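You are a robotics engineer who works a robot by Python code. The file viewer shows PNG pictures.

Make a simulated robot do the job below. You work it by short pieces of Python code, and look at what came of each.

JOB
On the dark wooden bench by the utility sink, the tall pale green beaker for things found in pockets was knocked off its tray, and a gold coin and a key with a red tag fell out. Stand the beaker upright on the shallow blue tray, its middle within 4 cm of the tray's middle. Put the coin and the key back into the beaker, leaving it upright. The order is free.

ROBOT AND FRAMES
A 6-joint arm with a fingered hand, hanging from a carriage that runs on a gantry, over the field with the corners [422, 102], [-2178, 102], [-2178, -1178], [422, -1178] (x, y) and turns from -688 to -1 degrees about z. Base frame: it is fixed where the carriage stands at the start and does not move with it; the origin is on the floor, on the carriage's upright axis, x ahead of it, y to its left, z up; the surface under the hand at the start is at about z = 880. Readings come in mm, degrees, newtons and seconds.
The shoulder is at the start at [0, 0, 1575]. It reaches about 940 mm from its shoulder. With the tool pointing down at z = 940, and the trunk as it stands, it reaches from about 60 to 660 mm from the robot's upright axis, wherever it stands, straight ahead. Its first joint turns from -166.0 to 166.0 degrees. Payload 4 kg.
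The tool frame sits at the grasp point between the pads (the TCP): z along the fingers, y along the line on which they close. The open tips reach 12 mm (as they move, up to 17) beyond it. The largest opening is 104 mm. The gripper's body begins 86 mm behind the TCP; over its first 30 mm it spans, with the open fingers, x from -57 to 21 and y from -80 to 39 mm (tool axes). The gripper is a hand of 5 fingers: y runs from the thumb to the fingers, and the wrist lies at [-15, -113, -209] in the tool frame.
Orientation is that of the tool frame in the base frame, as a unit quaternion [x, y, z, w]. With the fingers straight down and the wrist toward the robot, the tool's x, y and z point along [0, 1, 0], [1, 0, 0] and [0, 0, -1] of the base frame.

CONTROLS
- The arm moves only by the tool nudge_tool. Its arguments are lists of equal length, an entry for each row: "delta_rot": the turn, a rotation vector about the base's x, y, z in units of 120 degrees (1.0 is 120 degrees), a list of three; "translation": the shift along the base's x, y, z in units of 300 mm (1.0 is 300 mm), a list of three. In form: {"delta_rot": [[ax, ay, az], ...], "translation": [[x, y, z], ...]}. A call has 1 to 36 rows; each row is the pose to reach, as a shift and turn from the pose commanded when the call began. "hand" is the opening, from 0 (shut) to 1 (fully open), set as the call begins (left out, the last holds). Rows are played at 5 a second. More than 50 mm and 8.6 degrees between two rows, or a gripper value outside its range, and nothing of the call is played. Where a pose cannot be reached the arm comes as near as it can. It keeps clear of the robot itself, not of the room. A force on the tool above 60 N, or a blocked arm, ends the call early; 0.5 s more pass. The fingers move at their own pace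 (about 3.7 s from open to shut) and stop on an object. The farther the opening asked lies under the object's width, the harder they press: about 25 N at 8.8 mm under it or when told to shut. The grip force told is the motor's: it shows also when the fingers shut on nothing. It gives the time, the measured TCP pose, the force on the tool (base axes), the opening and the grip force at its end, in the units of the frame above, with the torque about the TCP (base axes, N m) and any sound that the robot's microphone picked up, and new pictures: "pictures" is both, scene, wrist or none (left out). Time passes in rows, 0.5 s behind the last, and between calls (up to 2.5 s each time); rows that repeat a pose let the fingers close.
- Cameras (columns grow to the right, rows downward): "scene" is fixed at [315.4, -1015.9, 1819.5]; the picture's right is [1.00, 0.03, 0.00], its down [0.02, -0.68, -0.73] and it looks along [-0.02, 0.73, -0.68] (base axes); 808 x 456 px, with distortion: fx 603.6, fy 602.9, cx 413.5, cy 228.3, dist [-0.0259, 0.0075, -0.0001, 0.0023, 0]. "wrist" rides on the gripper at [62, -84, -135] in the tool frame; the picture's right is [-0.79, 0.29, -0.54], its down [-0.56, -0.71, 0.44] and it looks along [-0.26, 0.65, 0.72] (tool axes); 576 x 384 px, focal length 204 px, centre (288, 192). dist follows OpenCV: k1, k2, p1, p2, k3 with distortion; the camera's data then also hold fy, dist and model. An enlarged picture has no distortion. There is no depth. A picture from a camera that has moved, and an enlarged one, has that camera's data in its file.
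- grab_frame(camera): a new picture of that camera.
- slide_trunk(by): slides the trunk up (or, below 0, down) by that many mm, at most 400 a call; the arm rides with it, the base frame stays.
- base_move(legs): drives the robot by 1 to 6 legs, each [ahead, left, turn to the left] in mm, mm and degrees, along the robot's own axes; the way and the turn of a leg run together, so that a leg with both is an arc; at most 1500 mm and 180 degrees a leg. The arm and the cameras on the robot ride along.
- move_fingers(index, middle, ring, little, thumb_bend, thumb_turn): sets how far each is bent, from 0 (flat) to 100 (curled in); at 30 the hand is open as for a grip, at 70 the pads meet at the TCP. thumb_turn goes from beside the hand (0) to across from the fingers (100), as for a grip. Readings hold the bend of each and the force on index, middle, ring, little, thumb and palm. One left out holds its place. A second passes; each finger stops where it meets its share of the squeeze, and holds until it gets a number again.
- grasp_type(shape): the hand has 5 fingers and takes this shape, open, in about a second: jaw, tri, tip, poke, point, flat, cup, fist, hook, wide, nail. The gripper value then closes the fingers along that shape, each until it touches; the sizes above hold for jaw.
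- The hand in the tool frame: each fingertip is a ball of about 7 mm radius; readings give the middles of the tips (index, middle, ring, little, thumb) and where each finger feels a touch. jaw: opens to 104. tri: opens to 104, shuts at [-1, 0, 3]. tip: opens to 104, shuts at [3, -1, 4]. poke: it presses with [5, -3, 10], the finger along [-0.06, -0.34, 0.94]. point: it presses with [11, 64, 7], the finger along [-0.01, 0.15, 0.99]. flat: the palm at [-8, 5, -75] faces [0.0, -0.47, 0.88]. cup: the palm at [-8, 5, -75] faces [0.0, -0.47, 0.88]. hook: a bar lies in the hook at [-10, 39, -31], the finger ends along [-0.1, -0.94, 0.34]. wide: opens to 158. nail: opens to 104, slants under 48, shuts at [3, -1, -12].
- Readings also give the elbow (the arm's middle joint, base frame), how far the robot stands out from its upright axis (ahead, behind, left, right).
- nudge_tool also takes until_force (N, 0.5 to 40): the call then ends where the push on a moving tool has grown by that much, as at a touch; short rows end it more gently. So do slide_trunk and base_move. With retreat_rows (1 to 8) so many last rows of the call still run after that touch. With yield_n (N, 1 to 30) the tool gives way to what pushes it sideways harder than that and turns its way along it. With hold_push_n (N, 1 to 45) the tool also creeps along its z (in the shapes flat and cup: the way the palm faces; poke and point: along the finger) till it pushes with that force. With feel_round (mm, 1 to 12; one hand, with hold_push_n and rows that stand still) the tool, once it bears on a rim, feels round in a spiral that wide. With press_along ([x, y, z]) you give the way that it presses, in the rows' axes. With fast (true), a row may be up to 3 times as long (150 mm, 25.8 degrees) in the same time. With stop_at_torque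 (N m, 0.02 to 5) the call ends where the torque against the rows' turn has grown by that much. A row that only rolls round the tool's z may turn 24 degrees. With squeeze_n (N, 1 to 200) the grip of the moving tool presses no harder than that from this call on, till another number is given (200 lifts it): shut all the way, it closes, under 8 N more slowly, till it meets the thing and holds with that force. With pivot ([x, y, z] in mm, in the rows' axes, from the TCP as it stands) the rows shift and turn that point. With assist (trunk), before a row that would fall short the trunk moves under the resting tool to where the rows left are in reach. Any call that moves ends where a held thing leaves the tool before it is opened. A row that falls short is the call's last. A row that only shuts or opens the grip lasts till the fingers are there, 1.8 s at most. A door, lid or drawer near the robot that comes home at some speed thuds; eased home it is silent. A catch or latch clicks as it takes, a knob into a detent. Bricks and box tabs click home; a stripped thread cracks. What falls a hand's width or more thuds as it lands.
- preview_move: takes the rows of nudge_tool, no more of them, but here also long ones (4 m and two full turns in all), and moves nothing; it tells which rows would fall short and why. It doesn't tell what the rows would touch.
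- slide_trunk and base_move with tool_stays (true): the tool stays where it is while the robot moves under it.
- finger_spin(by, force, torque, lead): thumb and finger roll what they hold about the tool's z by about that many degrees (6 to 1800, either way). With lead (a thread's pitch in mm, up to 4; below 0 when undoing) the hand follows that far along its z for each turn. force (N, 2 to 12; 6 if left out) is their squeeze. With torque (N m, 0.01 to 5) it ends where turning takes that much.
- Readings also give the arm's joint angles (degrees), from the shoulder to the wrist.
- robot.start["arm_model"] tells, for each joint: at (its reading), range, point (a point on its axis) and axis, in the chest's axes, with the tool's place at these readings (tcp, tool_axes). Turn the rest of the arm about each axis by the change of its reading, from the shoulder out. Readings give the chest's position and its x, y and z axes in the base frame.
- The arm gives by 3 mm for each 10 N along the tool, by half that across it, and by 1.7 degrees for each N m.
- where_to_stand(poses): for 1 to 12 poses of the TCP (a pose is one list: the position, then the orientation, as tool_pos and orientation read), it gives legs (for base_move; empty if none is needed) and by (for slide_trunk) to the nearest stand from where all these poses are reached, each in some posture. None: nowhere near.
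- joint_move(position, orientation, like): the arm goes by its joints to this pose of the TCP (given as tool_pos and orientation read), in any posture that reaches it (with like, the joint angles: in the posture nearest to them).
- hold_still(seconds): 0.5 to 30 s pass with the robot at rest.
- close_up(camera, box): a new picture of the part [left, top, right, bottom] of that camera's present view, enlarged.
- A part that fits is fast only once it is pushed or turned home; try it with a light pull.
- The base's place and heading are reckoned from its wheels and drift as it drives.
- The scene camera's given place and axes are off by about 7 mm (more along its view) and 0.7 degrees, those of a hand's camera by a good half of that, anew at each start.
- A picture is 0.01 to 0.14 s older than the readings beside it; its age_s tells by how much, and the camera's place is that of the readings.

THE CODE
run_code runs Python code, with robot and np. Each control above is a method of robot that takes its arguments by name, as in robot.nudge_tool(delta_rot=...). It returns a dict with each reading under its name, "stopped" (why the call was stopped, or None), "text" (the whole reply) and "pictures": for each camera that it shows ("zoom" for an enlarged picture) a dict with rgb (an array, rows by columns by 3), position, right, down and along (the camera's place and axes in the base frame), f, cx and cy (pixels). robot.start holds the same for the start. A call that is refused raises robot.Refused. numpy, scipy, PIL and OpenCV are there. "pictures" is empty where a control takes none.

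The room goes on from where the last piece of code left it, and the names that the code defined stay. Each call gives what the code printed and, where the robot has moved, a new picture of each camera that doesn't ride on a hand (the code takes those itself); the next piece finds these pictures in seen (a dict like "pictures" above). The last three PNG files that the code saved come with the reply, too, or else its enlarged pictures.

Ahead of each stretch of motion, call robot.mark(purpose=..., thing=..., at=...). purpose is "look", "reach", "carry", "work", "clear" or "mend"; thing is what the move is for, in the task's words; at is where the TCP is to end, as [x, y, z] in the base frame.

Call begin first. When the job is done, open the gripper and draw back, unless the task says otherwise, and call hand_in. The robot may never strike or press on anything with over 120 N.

Request:
begin()

```text
The code runs in /workdir/runs/start0.
time_s: 0.0
tool_pos: [266.5, -307.0, 980.6]
orientation: [0.707, 0.707, 0.0, 0.0]
wrist_force: [0.8, 0.8, -0.4]
moment: [0.03, -0.01, 0.0]
grip_width: 103.5
gripper_force: 0.1
shape: jaw
bend: [30.0, 30.0, 30.0, 30.0, 30.0, 98.0]
finger forces: [0.1, 0.0, 0.0, 0.0, 0.1, 0.0]
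fingertips: [[11.0, 57.5, 3.0], [-9.6, 58.9, 3.7], [-30.7, 59.4, -0.3], [-54.7, 54.7, -18.7], [0.4, -58.6, 2.4]]
joint angles: [77.2, 8.0, 0.0, 86.3, -82.9, -53.8, 7.1]
elbow: [19.9, -87.9, 1208.5]
trunk travel left (down, up): [-526.0, 72.0]
robot x, y, heading: [2.6, 0.3, 0.1]
stands out: [342.0, 94.0, 94.0, 373.0]
chest position: [-0.6, 0.3, 1575.6]
chest axes: [[1.0, 0.0, 0.0], [0.0, 1.0, 0.0], [0.0, 0.0, 1.0]]
at 0 s; pictures: scene
```

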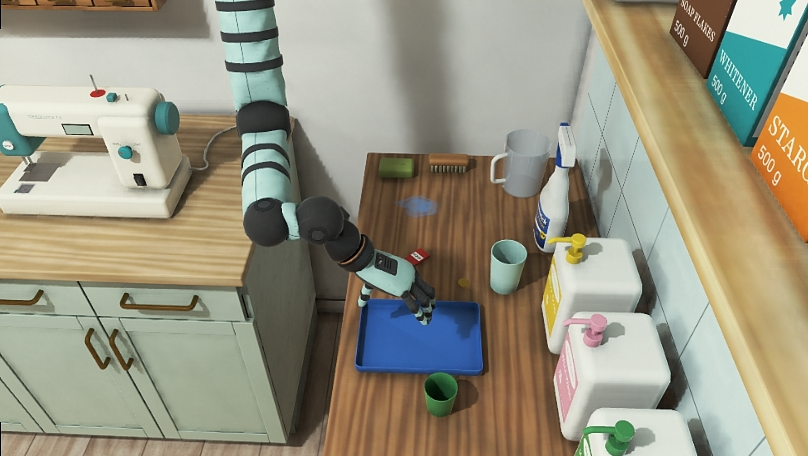

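```python
import numpy as np, cv2
from PIL import Image
print({k:(v if k!='pictures' else None) for k,v in robot.start.items()})
s=robot.start['pictures']['scene']
print({k:v for k,v in s.items() if k!='rgb'})
z=robot.close_up(camera='scene',box=[340,200,580,335])
print(z['text'])
Image.fromarray(z['pictures']['zoom']['rgb']).save('z1.png')
w=robot.grab_frame(camera='wrist')
print({k:v for k,v in w['pictures']['wrist'].items() if k!='rgb'})
Image.fromarray(w['pictures']['wrist']['rgb']).resize((1152,768)).save('w1.png')
```

```text
{'stopped': None, 'text': 'time_s: 0.0\ntool_pos: [266.5, -307.0, 980.6]\norientation: [0.707, 0.707, 0.0, 0.0]\nwrist_force: [0.8, 0.8, -0.4]\nmoment: [0.03, -0.01, 0.0]\ngrip_width: 103.5\ngripper_force: 0.1\nshape: jaw\nbend: [30.0, 30.0, 30.0, 30.0, 30.0, 98.0]\nfinger forces: [0.1, 0.0, 0.0, 0.0, 0.1, 0.0]\nfingertips: [[11.0, 57.5, 3.0], [-9.6, 58.9, 3.7], [-30.7, 59.4, -0.3], [-54.7, 54.7, -18.7], [0.4, -58.6, 2.4]]\njoint angles: [77.2, 8.0, 0.0, 86.3, -82.9, -53.8, 7.1]\nelbow: [19.9, -87.9, 1208.5]\ntrunk travel left (down, up): [-526.0, 72.0]\nrobot x, y, heading: [2.6, 0.3, 0.1]\nstands out: [342.0, 94.0, 94.0, 373.0]\nchest position: [-0.6, 0.3, 1575.6]\nchest axes: [[1.0, 0.0, 0.0], [0.0, 1.0, 0.0], [0.0, 0.0, 1.0]]', 'time_s': 0.0, 'tool_pos': [266.5, -307.0, 980.6], 'orientation': [0.707, 0.707, 0.0, 0.0], 'wrist_force': [0.8, 0.8, -0.4], 'moment': [0.03, -0.01, 0.0], 'grip_width': 103.5, 'gripper_force': 0.1, 'shape': 'jaw', 'bend': [30.0, 30.0, 30.0, 30.0, 30.0, 98.0], 'finger forces': [0.1, 0.0, 0.0, 0.0, 0.1, 0.0], 'fingertips': [[11.0, 57.5, 3.0], [-9.6, 58.9, 3.7], [-30.7, 59.4, -0.3], [-54.7, 54.7, -18.7], [0.4, -58.6, 2.4]], 'joint angles': [77.2, 8.0, 0.0, 86.3, -82.9, -53.8, 7.1], 'elbow': [19.9, -87.9, 1208.5], 'trunk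 travel left (down, up)': [-526.0, 72.0], 'robot x, y, heading': [2.6, 0.3, 0.1], 'stands out': [342.0, 94.0, 94.0, 373.0], 'chest position': [-0.6, 0.3, 1575.6], 'chest axes': [[1.0, 0.0, 0.0], [0.0, 1.0, 0.0], [0.0, 0.0, 1.0]], 'pictures': None, 'arm_model': {'at': [77.2, 8.04, 0.0, 86.27, -82.89, -53.77, 7.1], 'range': [[-164.0, 164.0], [-66.0, 124.0], [0.0, 0.0], [2.0, 147.0], [-84.0, 84.0], [-115.0, 115.0], [-172.0, 172.0]], 'point': [[0.0, 0.0, 102.8], [0.0, 0.0, 0.0], [3.5, -15.4, -111.6], [19.9, -87.5, -366.9], [74.9, -329.4, -385.9], [152.6, -321.6, -385.1], [194.7, -321.6, -441.1]], 'axis': [[0.0, 0.0, -1.0], [-0.9751, -0.2216, 0.0], [0.0, 0.0, 0.0], [-0.9751, -0.2216, 0.0], [0.0166, -0.0733, -0.9972], [0.0986, -0.9923, 0.0745], [0.6014, -0.0002, -0.7989]], 'slides': [False, False, False, False, False, False, False], 'tcp': [266.0, -306.7, -594.4], 'tool_axes': [[0.0001, 1.0, -0.0002], [1.0, -0.0001, -0.0005], [-0.0005, -0.0002, -1.0]]}}
{'position': array([  315.4, -1015.9,  1819.5]), 'right': array([0.9996, 0.0277, 0.    ]), 'down': array([ 0.0189, -0.6815, -0.7316]), 'along': array([-0.0203,  0.7313, -0.6817]), 'f': 603.6, 'cx': 413.5, 'cy': 228.3, 'fy': 602.9, 'dist': array([-0.0259,  0.0075, -0.0001,  0.0023,  0.    ]), 'model': 'radial', 'age_s': 0.107}
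3.36 times; it has an f, cx and cy of its own
{'position': array([ 182.1, -245.7, 1117.1]), 'right': array([ 0.2889, -0.7886,  0.5429]), 'down': array([-0.7062, -0.5584, -0.4352]), 'along': array([ 0.6464, -0.2577, -0.7182]), 'f': 204.0, 'cx': 288.0, 'cy': 192.0, 'age_s': 0.045}
at 0 s; pictures: z1.png, w1.png
```

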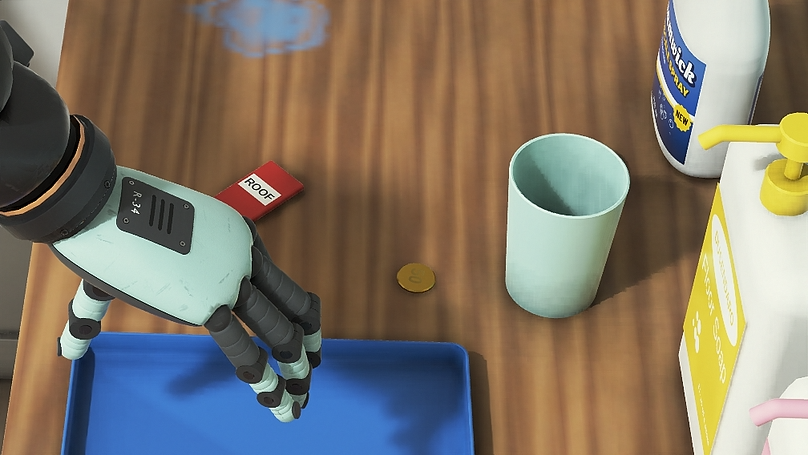

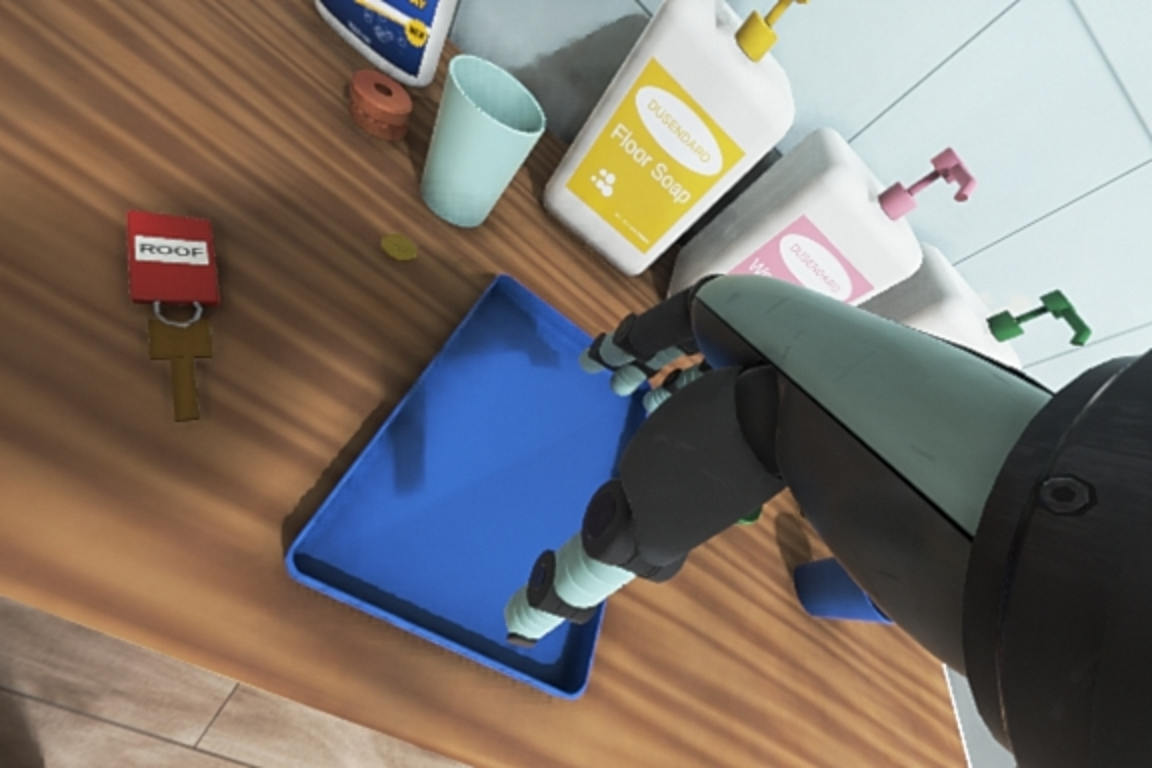

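```python
def show(name,cam,box):
    z=robot.close_up(camera=cam,box=box)
    p=z['pictures']['zoom']
    Image.fromarray(p['rgb']).save(name+'.png')
    print(name,p['rgb'].shape,{k:v for k,v in p.items() if k!='rgb'})
    return p
def ray(p,u,v):
    if 'dist' in p and p.get('dist') is not None:
        K=np.array([[p['f'],0,p['cx']],[0,p.get('fy',p['f']),p['cy']],[0,0,1.]])
        x,y=cv2.undistortPoints(np.array([[[u,v]]],float),K,np.array(p['dist'],float))[0,0]
    else:
        x=(u-p['cx'])/p['f']; y=(v-p['cy'])/p.get('fy',p['f'])
    d=np.array(p['along'])+x*np.array(p['right'])+y*np.array(p['down'])
    return np.array(p['position'],float),d/np.linalg.norm(d)
def onz(p,u,v,z):
    o,d=ray(p,u,v); return o+d*(z-o[2])/d[2]
def proj(p,X):
    X=np.array(X,float)-p['position']
    c=np.array([X@p['right'],X@p['down'],X@p['along']]).T
    x=c[...,0]/c[...,2]; y=c[...,1]/c[...,2]
    if p.get('dist') is not None:
        k1,k2,p1,p2,k3=p['dist']; r2=x*x+y*y; s=1+k1*r2+k2*r2*r2
        x,y=x*s+2*p1*x*y+p2*(r2+2*x*x), y*s+p1*(r2+2*y*y)+2*p2*x*y
    return np.stack([p['cx']+p['f']*x,p['cy']+p.get('fy',p['f'])*y],-1)
def tri(*rs):
    A=np.zeros((3,3));b=np.zeros(3)
    for o,d in rs:
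        M=np.eye(3)-np.outer(d,d);A+=M;b+=M@o
    X=np.linalg.solve(A,b)
    return X,[round(float(np.linalg.norm(np.cross(X-o,d))),1) for o,d in rs]
S0=robot.start['pictures']['scene']; W0=w['pictures']['wrist']
sb=show('sb','scene',[430,225,565,301])
wb=show('wb','wrist',[150,15,330,135])
wk=show('wk','wrist',[0,95,180,215])
```

```text
sb (455, 808, 3) {'position': array([  315.4, -1015.9,  1819.5]), 'right': array([0.9996, 0.0277, 0.    ]), 'down': array([ 0.0189, -0.6815, -0.7316]), 'along': array([-0.0203,  0.7313, -0.6817]), 'f': 3606.9, 'cx': -98.1, 'cy': 19.9, 'age_s': 0.107}
wb (384, 576, 3) {'position': array([ 182.1, -245.7, 1117.1]), 'right': array([ 0.2889, -0.7886,  0.5429]), 'down': array([-0.7062, -0.5584, -0.4352]), 'along': array([ 0.6464, -0.2577, -0.7182]), 'f': 652.8, 'cx': 441.6, 'cy': 566.4, 'age_s': 0.045}
wk (384, 576, 3) {'position': array([ 182.1, -245.7, 1117.1]), 'right': array([ 0.2889, -0.7886,  0.5429]), 'down': array([-0.7062, -0.5584, -0.4352]), 'along': array([ 0.6464, -0.2577, -0.7182]), 'f': 652.8, 'cx': 921.6, 'cy': 310.4, 'age_s': 0.045}
at 0 s; pictures: sb.png, wb.png, wk.png
```

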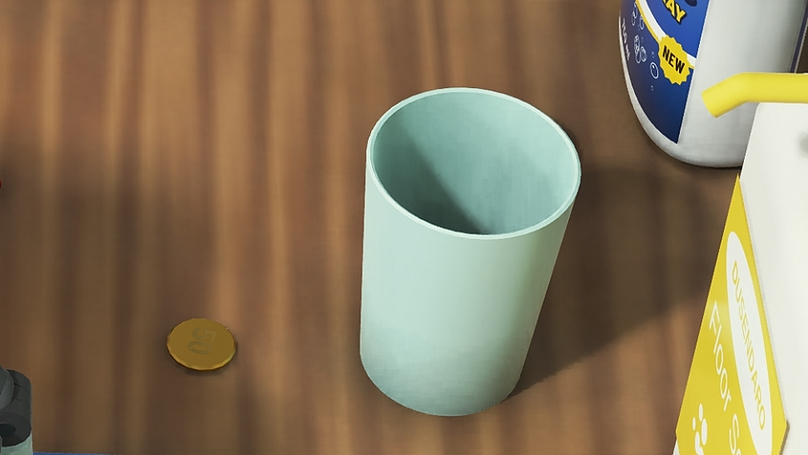

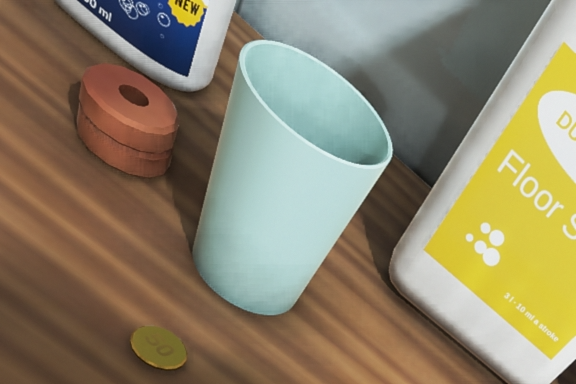

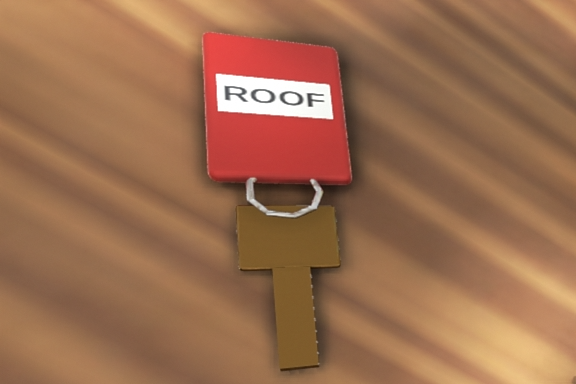

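```python
np.set_printoptions(precision=1,suppress=True)
print('coin',tri(ray(sb,201.5,343),ray(wb,159,346.5)), onz(sb,201.5,343,882), onz(wb,159,346.5,882))
sk=show('sk','scene',[350,225,485,301])
st=show('st','scene',[340,285,500,375])
# beaker rim
for z in [970,980,990,1000]:
    for nm,p,pts in [('s',sb,[(367,150),(400,102),(455,88),(520,100),(565,133),(581,175),(555,221),(490,239),(420,222),(380,186)]),('w',wb,[(240,56),(260,40),(310,53),(360,88),(386,124),(393,152),(370,168),(320,153),(270,112),(247,80)])]:
        P=np.array([onz(p,u,v,z)[:2] for u,v in pts])
        A=np.c_[2*P,np.ones(len(P))]; c=np.linalg.lstsq(A,(P**2).sum(1),rcond=None)[0]; r=np.sqrt(c[2]+c[0]**2+c[1]**2)
        print(z,nm,c[:2],round(r,1),round(np.std(np.linalg.norm(P-c[:2],axis=1)),2))
for nm,p,pts in [('s',sb,[(360,355),(372,384),(400,405),(445,416),(485,410),(512,392)]),('w',wb,[(193,255),(203,279),(230,303),(265,315),(290,310)])]:
    P=np.array([onz(p,u,v,880)[:2] for u,v in pts])
    A=np.c_[2*P,np.ones(len(P))]; c=np.linalg.lstsq(A,(P**2).sum(1),rcond=None)[0]; r=np.sqrt(c[2]+c[0]**2+c[1]**2)
    print('base',nm,c[:2],r)
for nm,uv in dict(tl=(204,32),tr=(337,47),br=(352,180),bl=(208,177),hl=(237,206),hr=(335,206),hl2=(240,268),hr2=(341,264),tipl=(280,368),tipr=(319,365)).items():
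    print(nm,onz(wk,*uv,884))
for uv in [(502,274),(287,565),(578,697)]:
    print(onz(W0,uv[0]/2,uv[1]/2,895))
```

```text
coin (array([ 397.6, -170.2,  884.5]), [3.4, 3.4]) [ 396.2 -172.1  882. ] [ 403.4 -166.5  882. ]
sk (455, 808, 3) {'position': array([  315.4, -1015.9,  1819.5]), 'right': array([1., 0., 0.]), 'down': array([ 0. , -0.7, -0.7]), 'along': array([-0. ,  0.7, -0.7]), 'f': 3606.9, 'cx': 380.2, 'cy': 19.9, 'age_s': 0.107}
st (455, 808, 3) {'position': array([  315.4, -1015.9,  1819.5]), 'right': array([1., 0., 0.]), 'down': array([ 0. , -0.7, -0.7]), 'along': array([-0. ,  0.7, -0.7]), 'f': 3040.2, 'cx': 371.7, 'cy': -286.3, 'age_s': 0.107}
970 s [ 481.7 -168.2] 35.1 0.47
970 w [ 498.5 -164.2] 37.0 0.97
980 s [ 479.7 -178.2] 34.7 0.46
980 w [ 477.  -169.8] 34.5 0.9
990 s [ 477.8 -188.2] 34.3 0.46
990 w [ 455.5 -175.3] 31.9 0.83
1000 s [ 475.8 -198.2] 33.9 0.45
1000 w [ 434.  -180.8] 29.4 0.77
base s [ 479.3 -173.4] 28.284864738903646
base w [ 486.  -166.9] 27.889534816335846
tl [312.1 -70.8 884. ]
tr [334.5 -93.  884. ]
br [ 295.  -131.4  884. ]
bl [ 272.6 -108.7  884. ]
hl [ 269.4 -119.6  884. ]
hr [ 284.6 -134.9  884. ]
hl2 [ 254.6 -134.1  884. ]
hr2 [ 269.7 -149.4  884. ]
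tipl [ 236.3 -161.1  884. ]
tipr [ 241.6 -167.1  884. ]
[ 431.2 -234.3  895. ]
[ 204.1 -236.6  895. ]
[ 204.5 -391.7  895. ]
at 0 s; pictures: sk.png, st.png
```

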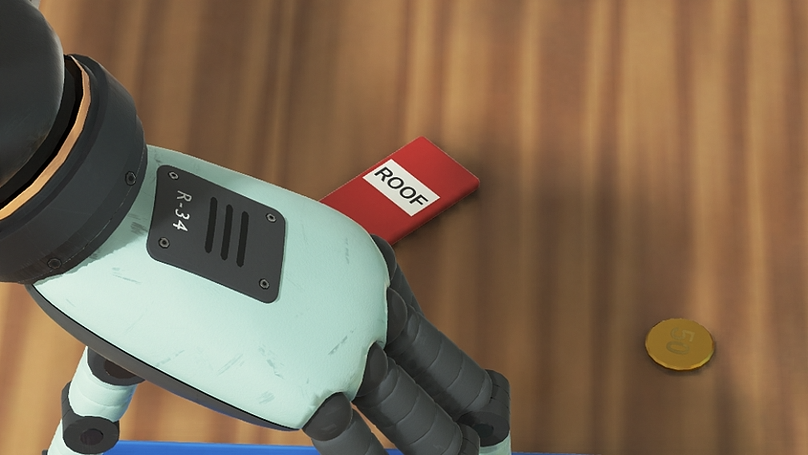

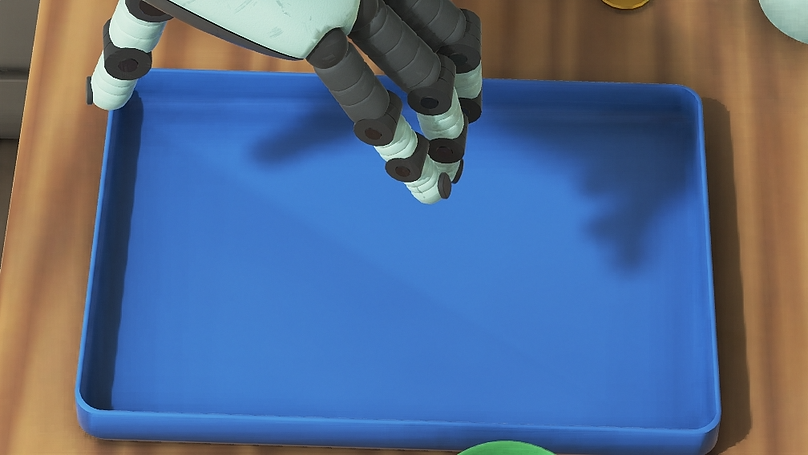

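```python
np.set_printoptions(precision=2,suppress=True)
from scipy.spatial.transform import Rotation as Rot, Slerp
from scipy.optimize import least_squares
for nm,a,b in [('trayNE',(700,88),(502,274)),('trayNW',(115,70),(287,565)),('traySW',(77,408),(578,697))]:
    print(nm,tri(ray(st,*a),ray(W0,b[0]/2,b[1]/2)))
print([onz(st,*a,898) for a in [(113,69),(702,86),(722,432),(74,410)]])
print('tagtl',tri(ray(sk,421,136),ray(wk,204,32)),'tagtr',tri(ray(sk,480,179),ray(wk,337,47)))
sc=show('sc','scene',[480,180,720,380])
wc=show('wc','wrist',[230,0,470,160])
print('washers',onz(wb,130,160,880),onz(wb,130,95,900))
print('can base',onz(W0,545/2,200/2,880),onz(W0,635/2,277/2,880),onz(S0,542,308,880),onz(S0,549,352,880))
print('spray',onz(S0,549,250,880),'green cup',onz(S0,440,408,880))
AM=robot.start['arm_model']
def fk(q,chest=np.array([-0.6,0.3,1575.6]),Rc=np.eye(3),pts=False):
    R=np.eye(3);t=np.zeros(3);P=[]
    for i in range(7):
        ax=np.array(AM['axis'][i]);p=np.array(AM['point'][i]);P.append(chest+Rc@(R@p+t))
        if np.linalg.norm(ax)<.5: continue
        Ri=Rot.from_rotvec(ax/np.linalg.norm(ax)*np.radians(q[i]-AM['at'][i])).as_matrix()
        t=R@(p-Ri@p)+t;R=R@Ri
    X=chest+Rc@(R@np.array(AM['tcp'])+t);RT=Rc@R@np.array(AM['tool_axes']).T
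    return (X,RT,P) if pts else (X,RT)
idx=[0,1,3,4,5,6]
lo=np.array([AM['range'][i][0] for i in idx]);hi=np.array([AM['range'][i][1] for i in idx])
def ik(X,R,q0,**kw):
    def full(x):
        q=np.zeros(7);q[idx]=x;return q
    def res(x):
        Xp,Rp=fk(full(x),**kw);return np.r_[Xp-X,200*Rot.from_matrix(Rp@R.T).as_rotvec()]
    r=least_squares(res,np.clip(np.array(q0,float)[idx],lo+.01,hi-.01),bounds=(lo,hi))
    return full(r.x),float(np.linalg.norm(r.fun))
def Ryaw(th):
    t=np.radians(th);return np.array([[-np.sin(t),np.cos(t),0],[np.cos(t),np.sin(t),0],[0,0,-1.]]).T
q0=robot.start['joint angles']
print(fk(q0))
for nm,X in [('beaker',[481,-171,955]),('tray',[318,-314,960]),('coin',[401,-168,890]),('key',[305,-100,890])]:
    for th in [-90,-60,-45,-30,-15,0,15,30,45,60,90,134]:
        q,e=ik(np.array(X,float),Ryaw(th),q0);print(nm,th,q.round(0),round(e,1))
```

```text
trayNE (array([ 424.39, -236.32,  898.19]), [2.8, 2.8])
trayNW (array([ 198.09, -238.43,  902.64]), [5.5, 5.5])
traySW (array([ 198.53, -391.83,  896.49]), [6.0, 6.0])
[array([ 191.5 , -236.01,  898.  ]), array([ 423.66, -238.29,  898.  ]), array([ 422.52, -397.5 ,  898.  ]), array([ 191.86, -394.7 ,  898.  ])]
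tagtl (array([305.11, -80.9 , 893.61]), [2.4, 2.4]) tagtr (array([ 326.89, -101.45,  892.75]), [2.4, 2.4])
sc (455, 808, 3) {'position': array([  315.4, -1015.9,  1819.5]), 'right': array([1.  , 0.03, 0.  ]), 'down': array([ 0.02, -0.68, -0.73]), 'along': array([-0.02,  0.73, -0.68]), 'f': 1365.5, 'cx': -19.3, 'cy': 109.7, 'age_s': 0.107}
wc (384, 576, 3) {'position': array([ 182.1, -245.7, 1117.1]), 'right': array([ 0.29, -0.79,  0.54]), 'down': array([-0.71, -0.56, -0.44]), 'along': array([ 0.65, -0.26, -0.72]), 'f': 489.6, 'cx': 139.2, 'cy': 460.8, 'age_s': 0.045}
washers [500.34 -89.17 880.  ] [515.56 -74.81 900.  ]
can base [ 579.07 -222.95  880.  ] [ 576.12 -347.34  880.  ] [ 550.73 -235.02  880.  ] [ 550.35 -341.21  880.  ]
spray [587.05 -69.85 880.  ] green cup [ 345.79 -463.89  880.  ]
(array([ 265.22, -306.09,  981.03]), array([[-0.,  1., -0.],
       [ 1.,  0., -0.],
       [-0., -0., -1.]]))
beaker -90 [ -2.  29.   0.  47.  74. -51.  22.] 0.0
beaker -60 [  2.  14.   0.  73.  54. -51.   5.] 0.0
beaker -45 [  8.   9.   0.  80.  36. -52.   1.] 0.0
beaker -30 [ 16.   6.   0.  84.  14. -52.   0.] 0.0
beaker -15 [ 25.   6.   0.  83. -10. -52.  -0.] 0.0
beaker 0 [ 32.  10.   0.  79. -31. -52.  -1.] 0.0
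beaker 15 [ 38.  15.   0.  71. -49. -50.  -5.] 0.0
beaker 30 [ 40.  22.   0.  59. -61. -50. -12.] 0.0
beaker 45 [ 41.  31.   0.  44. -67. -49. -24.] 0.0
beaker 60 [ 40.  43.   0.  20. -65. -49. -44.] 0.0
beaker 90 [ 36.  53.   0.   2. -59. -57. -75.] 26.2
beaker 134 [  27.   55.    0.    2.  -43.  -78. -121.] 43.9
tray -90 [ 22.   7.   0.  83.  68. -53.   0.] 0.0
tray -60 [ 36.  -3.   0.  95.  24. -54.  -1.] 0.0
tray -45 [ 48.  -4.   0.  96.  -3. -55.   0.] 0.0
tray -30 [ 58.  -2.   0.  93. -29. -54.   1.] 0.0
tray -15 [ 65.   4.   0.  87. -51. -53.   1.] 0.0
tray 0 [ 69.  11.   0.  78. -67. -53.  -2.] 0.0
tray 15 [ 70.  18.   0.  67. -78. -52.  -8.] 0.0
tray 30 [ 69.  26.   0.  53. -84. -53. -19.] 1.8
tray 45 [ 68.  36.   0.  34. -84. -56. -35.] 3.7
tray 60 [ 66.  44.   0.  16. -79. -60. -55.] 0.0
tray 90 [ 60.  52.   0.   2. -68. -71. -87.] 14.8
tray 134 [  47.   53.    0.    2.  -30.  -92. -151.] 1.4
coin -90 [ -3.  15.   0.  56.  69. -50.  30.] 0.0
coin -60 [  4.   2.   0.  75.  45. -45.  15.] 0.0
coin -45 [ 11.  -2.   0.  81.  27. -43.   9.] 0.0
coin -30 [ 21.  -4.   0.  83.   7. -42.   2.] 0.0
coin -15 [ 31.  -3.   0.  82. -13. -42.  -4.] 0.0
coin 0 [ 39.   1.   0.  78. -32. -43. -10.] 0.0
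coin 15 [ 45.   6.   0.  70. -47. -45. -17.] 0.0
coin 30 [ 47.  13.   0.  60. -59. -47. -24.] 0.0
coin 45 [ 48.  21.   0.  47. -65. -49. -35.] 0.0
coin 60 [ 47.  31.   0.  29. -66. -51. -50.] 0.0
coin 90 [ 41.  45.   0.   2. -54. -57. -86.] 14.9
coin 134 [  30.   47.    0.    2.  -36.  -77. -132.] 25.8
key -90 [-17.   1.   0.  74.  84. -55.  28.] 6.1
key -60 [-14. -12.   0.  89.  60. -48.  19.] 0.0
key -45 [ -5. -18.   0.  94.  40. -44.  14.] 0.0
key -30 [ 10. -21.   0.  97.  16. -40.   6.] 0.0
key -15 [ 28. -20.   0.  97. -10. -40.  -4.] 0.0
key 0 [ 42. -17.   0.  94. -33. -43. -12.] 0.0
key 15 [ 50. -12.   0.  89. -53. -46. -17.] 0.0
key 30 [ 54.  -5.   0.  82. -68. -50. -20.] 0.0
key 45 [ 54.   2.   0.  73. -79. -53. -24.] 0.0
key 60 [ 51.   8.   0.  64. -84. -56. -32.] 7.2
key 90 [ 45.  26.   0.  30. -84. -65. -58.] 14.6
key 134 [ 34.  34.   0.  18. -81. -83. -89.] 0.0
at 0 s; pictures: sc.png, wc.png
```

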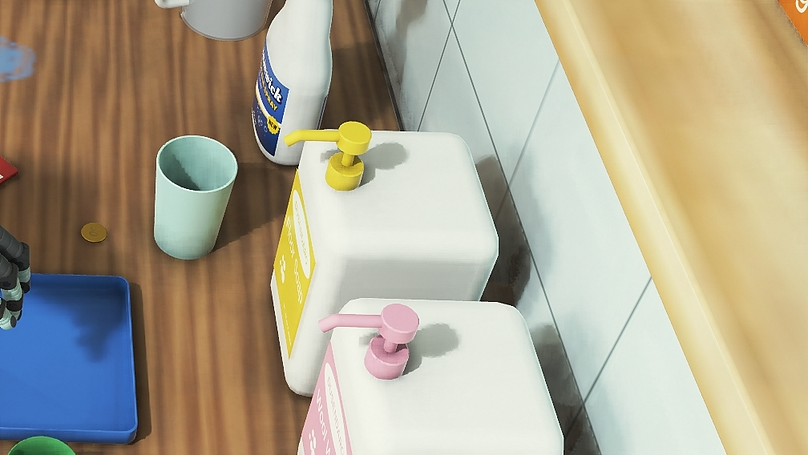

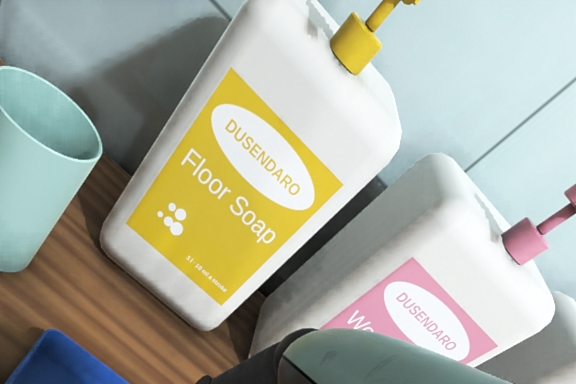

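```python
from scipy.interpolate import PchipInterpolator
state={'r':robot.start,'X':np.array(robot.start['tool_pos'],float),'R':Rot.from_quat(robot.start['orientation']).as_matrix()}
def sync(r):
    state['r']=r;state['X']=np.array(r['tool_pos'],float);state['R']=Rot.from_quat(r['orientation']).as_matrix()
def plan(wps,step=36,dstep=7,nmin=2):
    Xs=[state['X']]+[np.array(w[0],float) for w in wps];Rs=[state['R']]
    for w_ in wps: Rs.append(Rs[-1] if w_[1] is None else w_[1])
    c=[0]
    for i in range(1,len(Xs)):
        c.append(c[-1]+max(np.linalg.norm(Xs[i]-Xs[i-1])/step,np.degrees(Rot.from_matrix(Rs[i]@Rs[i-1].T).magnitude())/dstep,1e-3))
    c=np.array(c);L=c[-1];n=max(nmin,int(np.ceil(L+1.2)))
    wgt=np.ones(n)
    if n>=3: wgt[0]=wgt[-1]=.5
    if n>=6: wgt[1]=wgt[-2]=.9
    s=np.clip(np.cumsum(wgt)/wgt.sum()*L,0,L)
    P=PchipInterpolator(c,np.array(Xs))(s);Q=Slerp(c,Rot.from_matrix(Rs))(s).as_matrix()
    return list(zip(P,Q))
def rows(pl):
    return dict(translation=[((X-state['X'])/300).tolist() for X,R in pl],delta_rot=[(np.degrees(Rot.from_matrix(R@state['R'].T).as_rotvec())/120).tolist() for X,R in pl])
def brief(r):
    print({k:r[k] for k in ['stopped','time_s','tool_pos','orientation','wrist_force','grip_width','gripper_force','finger forces','fingertips','joint angles'] if k in r})
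def play(pl,quiet=False,**kw):
    r=robot.nudge_tool(**rows(pl),**kw)
    if r['stopped'] or 'hold_push_n' in kw: sync(r)
    else: state['r']=r;state['X']=np.array(pl[-1][0]);state['R']=pl[-1][1]
    if not quiet: print(r['text'])
    return r
def savew(r,name):
    p=r['pictures']['wrist'];Image.fromarray(p['rgb']).resize((1152,768),Image.LANCZOS).save(name+'.png');return p
pl=plan([([370,-245,1018],Ryaw(-17)),([481,-171,1018],Ryaw(-35))])
print(robot.preview_move(**rows(pl))['text'])
robot.mark(purpose='reach',thing='tall pale green beaker',at=[481,-171,960])
r=robot.grasp_type(shape='tri');brief(r)
r=play(pl,pictures='wrist');W1=savew(r,'w1');r1=r
sb1=show('sb1','scene',[410,180,610,305])
```

```text
every row is in reach
fingertips at the last pose, as now bent (base frame): [[534.0, -195.0, 1015.0], [523.0, -213.0, 1014.0], [511.0, -230.0, 1018.0], [494.0, -247.0, 1036.0], [432.0, -137.0, 1016.0]]
{'stopped': None, 'time_s': 0.9, 'tool_pos': [266.5, -307.0, 980.6], 'orientation': [0.707, 0.707, 0.0, 0.0], 'wrist_force': [-0.1, -0.2, -0.9], 'grip_width': 104.0, 'gripper_force': 0.0, 'finger forces': [0.1, 0.0, 0.0, 0.0, 0.0, 0.0], 'fingertips': [[11.0, 57.5, 3.0], [-9.6, 58.9, 3.7], [-25.7, -8.8, -50.1], [-40.7, -10.9, -55.9], [0.4, -58.6, 2.4]], 'joint angles': [77.2, 8.0, 0.0, 86.3, -82.9, -53.8, 7.1]}
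time_s: 3.2
tool_pos: [479.7, -167.1, 1018.1]
orientation: [0.887, 0.461, 0.0, -0.001]
wrist_force: [0.8, 0.0, 0.4]
moment: [-0.02, 0.04, 0.05]
grip_width: 104.0
gripper_force: 0.1
shape: tri
bend: [30.0, 30.0, 95.0, 96.0, 30.0, 98.0]
finger forces: [0.1, 0.1, 0.0, 0.0, 0.1, 0.0]
fingertips: [[11.0, 57.5, 3.0], [-9.6, 58.9, 3.7], [-25.9, -8.1, -55.4], [-42.5, -9.6, -62.2], [-0.1, -60.1, 1.7]]
joint angles: [10.8, 6.3, 0.0, 94.5, 32.3, -62.6, -9.5]
elbow: [76.7, -19.0, 1207.9]
joints allow a turn about the tool's z of: [40.0, -10.0]
trunk travel left (down, up): [-526.0, 72.0]
robot x, y, heading: [2.6, 0.3, 0.1]
stands out: [544.0, 94.0, 94.0, 232.0]
chest position: [-0.6, 0.3, 1575.6]
chest axes: [[1.0, 0.0, 0.0], [0.0, 1.0, 0.0], [0.0, 0.0, 1.0]]
sb1 (455, 808, 3) {'position': array([  315.4, -1015.9,  1819.5]), 'right': array([1.  , 0.03, 0.  ]), 'down': array([ 0.02, -0.68, -0.73]), 'along': array([-0.02,  0.73, -0.68]), 'f': 2193.0, 'cx': 53.0, 'cy': 175.6, 'age_s': 0.083}
at 3 s; pictures: scene, w1.png, sb1.png
```

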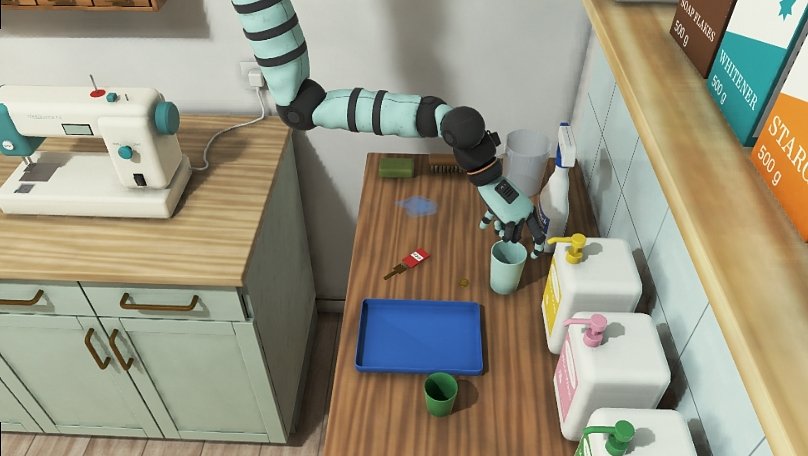

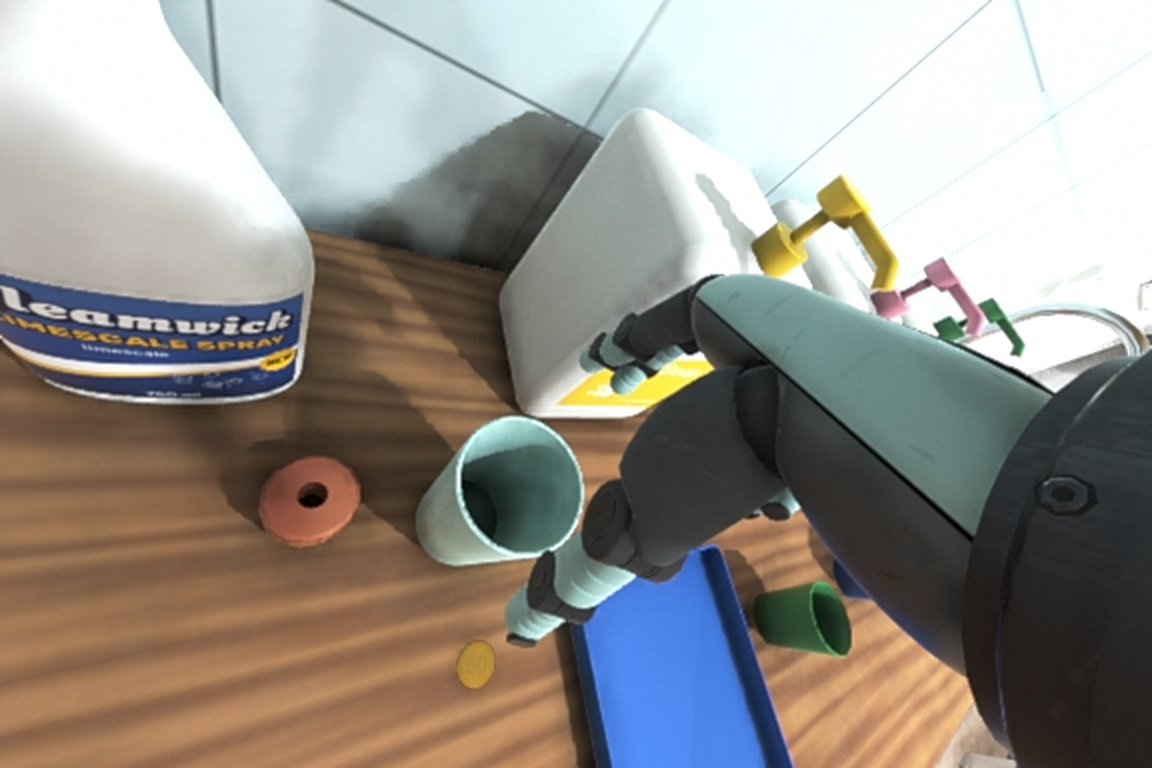

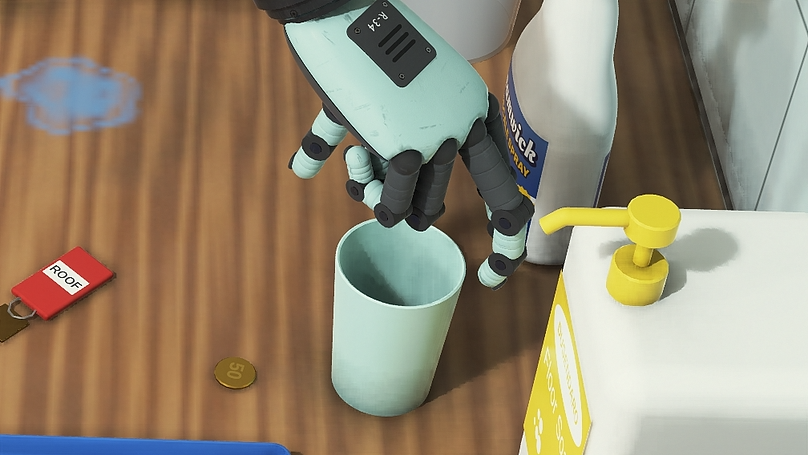

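```python
print(W1['position'])
g=robot.grab_frame(camera='wrist');print(g['text'],g.keys());W1=g['pictures']['wrist'];print(W1['position'])
wb1=show('wb1','wrist',[150,195,390,355])
sk1=show('sk1','scene',[360,230,495,306])
```

```text
[ 444.8  -68.1 1154.3]
taken dict_keys(['stopped', 'text', 'taken', 'pictures'])
[ 444.8  -68.1 1154.3]
wb1 (384, 576, 3) {'position': array([ 444.8,  -68.1, 1154.3]), 'right': array([-0.22, -0.81,  0.54]), 'down': array([-0.9 , -0.05, -0.44]), 'along': array([ 0.38, -0.58, -0.72]), 'f': 489.6, 'cx': 331.2, 'cy': -7.2, 'age_s': 0.021}
sk1 (455, 808, 3) {'position': array([  315.4, -1015.9,  1819.5]), 'right': array([1.  , 0.03, 0.  ]), 'down': array([ 0.02, -0.68, -0.73]), 'along': array([-0.02,  0.73, -0.68]), 'f': 3606.9, 'cx': 320.5, 'cy': -10.1, 'age_s': 0.083}
at 3 s; pictures: wb1.png, sk1.png
```

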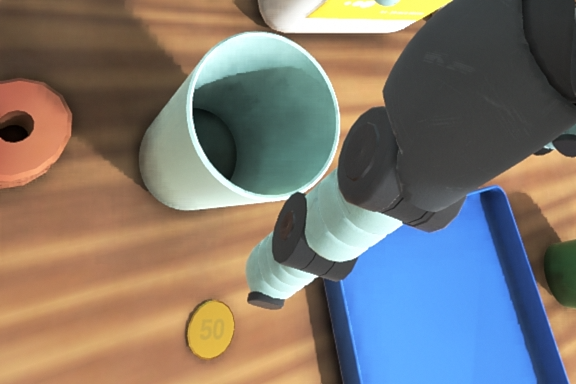

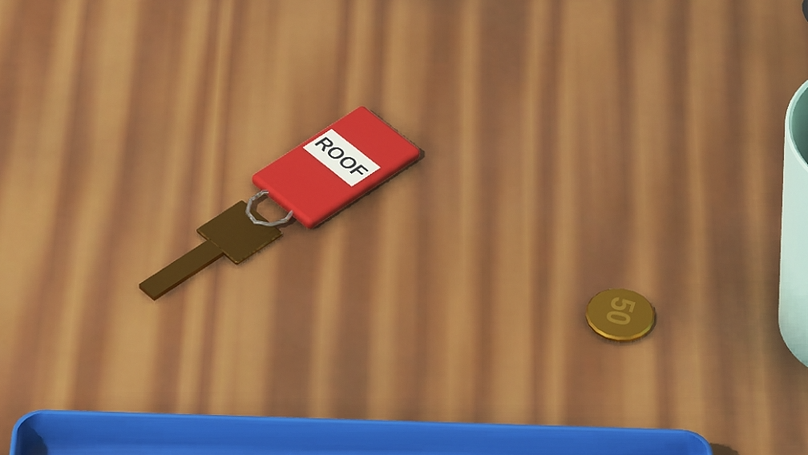

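```python
def circ(p,pts,z):
    P=np.array([onz(p,u,v,z)[:2] for u,v in pts])
    A=np.c_[2*P,np.ones(len(P))]; c=np.linalg.lstsq(A,(P**2).sum(1),rcond=None)[0]; r=np.sqrt(c[2]+c[0]**2+c[1]**2)
    return c[:2],round(r,1),round(np.std(np.linalg.norm(P-c[:2],axis=1)),2)
rim1=[(186,105),(197,64),(222,40),(255,31),(295,42),(325,73),(340,120),(331,163),(270,201),(225,186),(198,153)]
rim0=[(240,56),(260,40),(310,53),(360,88),(386,124),(393,152),(370,168),(320,153),(270,112),(247,80)]
for z in [975,978,980,982,985]:
    print(z,circ(wb1,rim1,z),circ(wb,rim0,z))
print('coin',tri(ray(wb1,211,329),ray(wb,159,346.5)),onz(wb1,211,329,882))
for nm,uv in dict(tl=(361,106),tr=(421,149),br=(311,221),bl=(252,176),tipl=(139,285),tipr=(155,297)).items():
    print(nm,onz(sk1,*uv,886))
```

```text
975 (array([ 484.17, -166.71]), np.float64(34.8), np.float64(0.17)) (array([ 487.74, -167.  ]), np.float64(35.7), np.float64(0.93))
978 (array([ 483.51, -165.06]), np.float64(34.2), np.float64(0.16)) (array([ 481.28, -168.66]), np.float64(35.0), np.float64(0.91))
980 (array([ 483.07, -163.96]), np.float64(33.8), np.float64(0.16)) (array([ 476.98, -169.77]), np.float64(34.5), np.float64(0.9))
982 (array([ 482.63, -162.86]), np.float64(33.4), np.float64(0.16)) (array([ 472.68, -170.88]), np.float64(34.0), np.float64(0.89))
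985 (array([ 481.97, -161.21]), np.float64(32.8), np.float64(0.16)) (array([ 466.23, -172.54]), np.float64(33.2), np.float64(0.87))
coin (array([ 402.38, -166.4 ,  882.73]), [0.4, 0.4]) [ 402.05 -166.26  882.  ]
tl [304.19 -76.54 886.  ]
tr [326.36 -98.04 886.  ]
br [ 287.57 -134.95  886.  ]
bl [ 265.69 -113.33  886.  ]
tipl [ 228.47 -167.25  886.  ]
tipr [ 234.4  -172.72  886.  ]
at 3 s; pictures: none, as the robot has not moved
```

```python
def tool_on_plane(p,u,v,r,axis,val):
    X=np.array(r['tool_pos']);R=Rot.from_quat(r['orientation']).as_matrix()
    o,d=ray(p,u,v);o=R.T@(o+np.array([5,5,0])-X);d=R.T@d
    return o+d*(val-o[axis])/d[axis]
print('middle tip',tool_on_plane(sb1,491,276,r1,0,-9.6))
print('thumb tip',tool_on_plane(sb1,305,166,r1,0,0))
print('ring pip',tool_on_plane(sb1,420,218,r1,0,-30))
print('little pip',tool_on_plane(sb1,390,211,r1,0,-50))
print('little dip',tool_on_plane(sb1,358,188,r1,0,-45))
print('little tip',tool_on_plane(sb1,356,156,r1,0,-42.5))
```

```text
middle tip [-9.6  61.88  9.73]
thumb tip [  0.   -57.38   5.38]
ring pip [-30.    26.64 -27.52]
little pip [-50.    18.86 -43.45]
little dip [-45.   -2.6 -43.3]
little tip [-42.5   -7.2  -60.84]
at 3 s; pictures: none, as the robot has not moved
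```

```python
robot.mark(purpose='reach',thing='tall pale green beaker',at=[483.5,-166.5,961])
r=play(plan([([483.5,-167,995],None),([483.5,-166.5,961],None)],step=22),hand=0.88,squeeze_n=12,quiet=True);brief(r)
if r['stopped'] is None and np.linalg.norm(r['wrist_force'])<4 and np.linalg.norm(np.array(r['tool_pos'])-state['X'])<5:
    r=play([(state['X'],state['R'])],hand=0.5,squeeze_n=12,pictures='wrist');savew(r,'w1')
sb2=show('sb2','scene',[410,180,610,305])
```

```text
{'stopped': None, 'time_s': 4.4, 'tool_pos': [482.8, -165.3, 959.0], 'orientation': [0.887, 0.462, 0.003, 0.004], 'wrist_force': [0.2, -0.3, -0.2], 'grip_width': 88.7, 'gripper_force': 0.1, 'finger forces': [0.0, 0.0, 0.0, 0.0, 0.0, 0.1], 'fingertips': [[9.7, 52.7, 4.2], [-10.5, 49.3, 4.2], [-26.0, -6.6, -54.7], [-42.5, -9.6, -62.2], [0.5, -53.8, 3.2]], 'joint angles': [11.9, 6.0, 0.0, 84.0, 23.1, -52.5, 0.0]}
time_s: 6.0
tool_pos: [483.0, -165.3, 960.1]
orientation: [0.888, 0.461, 0.001, -0.001]
wrist_force: [-0.6, -0.4, 0.0]
mean force: [-0.26, 0.0, -0.25]
moment: [0.02, 0.03, 0.02]
grip_width: 52.5
gripper_force: 0.1
shape: tri
bend: [49.0, 50.0, 95.0, 96.0, 50.0, 100.0]
finger forces: [0.1, 0.2, 0.1, 0.1, 0.1, 0.0]
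fingertips: [[8.7, 34.5, 3.5], [-10.1, 32.6, 4.2], [-26.0, -6.6, -54.7], [-41.8, -9.6, -60.8], [-0.2, -33.8, 2.8]]
joint angles: [12.1, 6.2, 0.0, 84.0, 22.9, -53.2, 0.0]
elbow: [75.5, -16.2, 1204.6]
joints allow a turn about the tool's z of: [80.0, -100.0]
trunk travel left (down, up): [-526.0, 72.0]
robot x, y, heading: [2.6, 0.3, 0.1]
stands out: [538.0, 94.0, 94.0, 230.0]
chest position: [-0.6, 0.3, 1575.6]
chest axes: [[1.0, 0.0, 0.0], [0.0, 1.0, 0.0], [0.0, 0.0, 1.0]]
sb2 (455, 808, 3) {'position': array([  315.4, -1015.9,  1819.5]), 'right': array([1.  , 0.03, 0.  ]), 'down': array([ 0.02, -0.68, -0.73]), 'along': array([-0.02,  0.73, -0.68]), 'f': 2193.0, 'cx': 53.0, 'cy': 175.6, 'age_s': 0.062}
at 6 s; pictures: scene, w1.png, sb2.png
```

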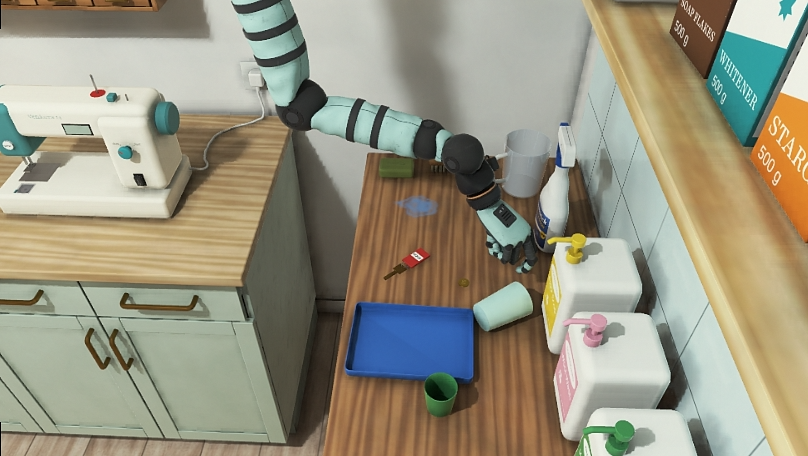

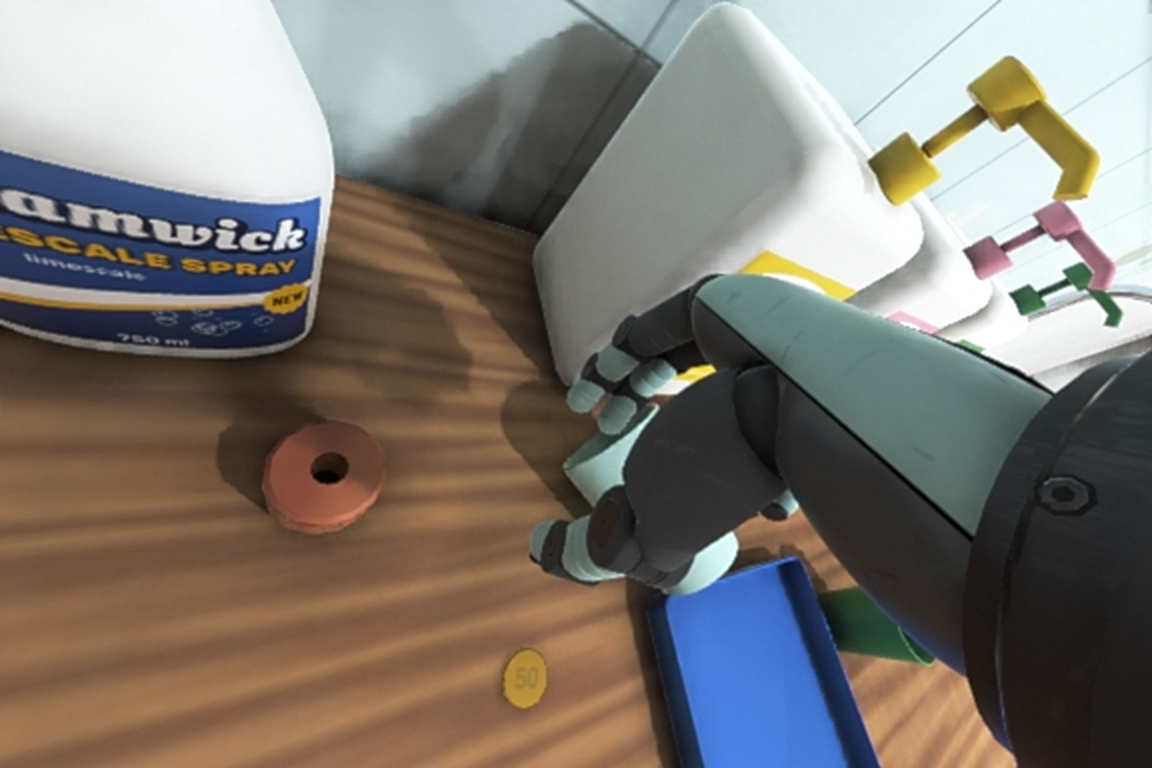

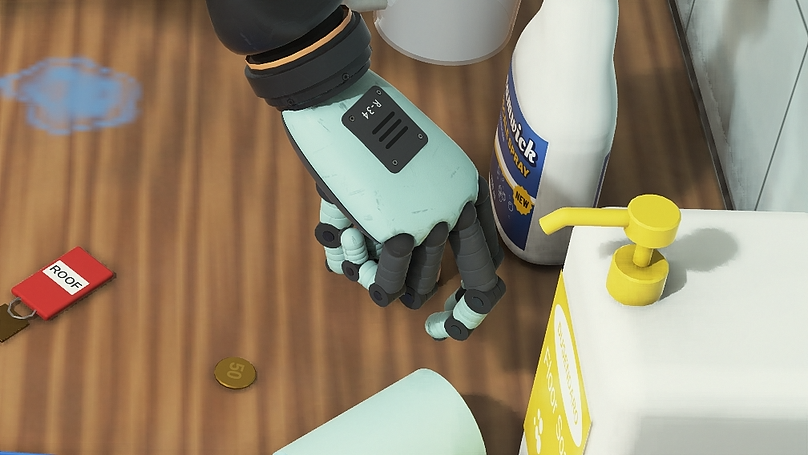

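```python
sb3=show('sb3','scene',[435,268,570,344])
st3=show('st3','scene',[325,285,565,420])
S3=robot.grab_frame(camera='scene')['pictures']['scene']
d=np.abs(S3['rgb'].astype(int)-S0['rgb'].astype(int)).sum(2)
Image.fromarray(np.clip(d*2,0,255).astype(np.uint8)).save('diff.png')
```

```text
sb3 (455, 808, 3) {'position': array([  315.4, -1015.9,  1819.5]), 'right': array([1.  , 0.03, 0.  ]), 'down': array([ 0.02, -0.68, -0.73]), 'along': array([-0.02,  0.73, -0.68]), 'f': 3603.0, 'cx': -127.5, 'cy': -237.4, 'age_s': 0.062}
st3 (455, 808, 3) {'position': array([  315.4, -1015.9,  1819.5]), 'right': array([1.  , 0.03, 0.  ]), 'down': array([ 0.02, -0.68, -0.73]), 'along': array([-0.02,  0.73, -0.68]), 'f': 2023.0, 'cx': 298.7, 'cy': -190.5, 'age_s': 0.062}
at 6 s; pictures: sb3.png, st3.png, diff.png
```

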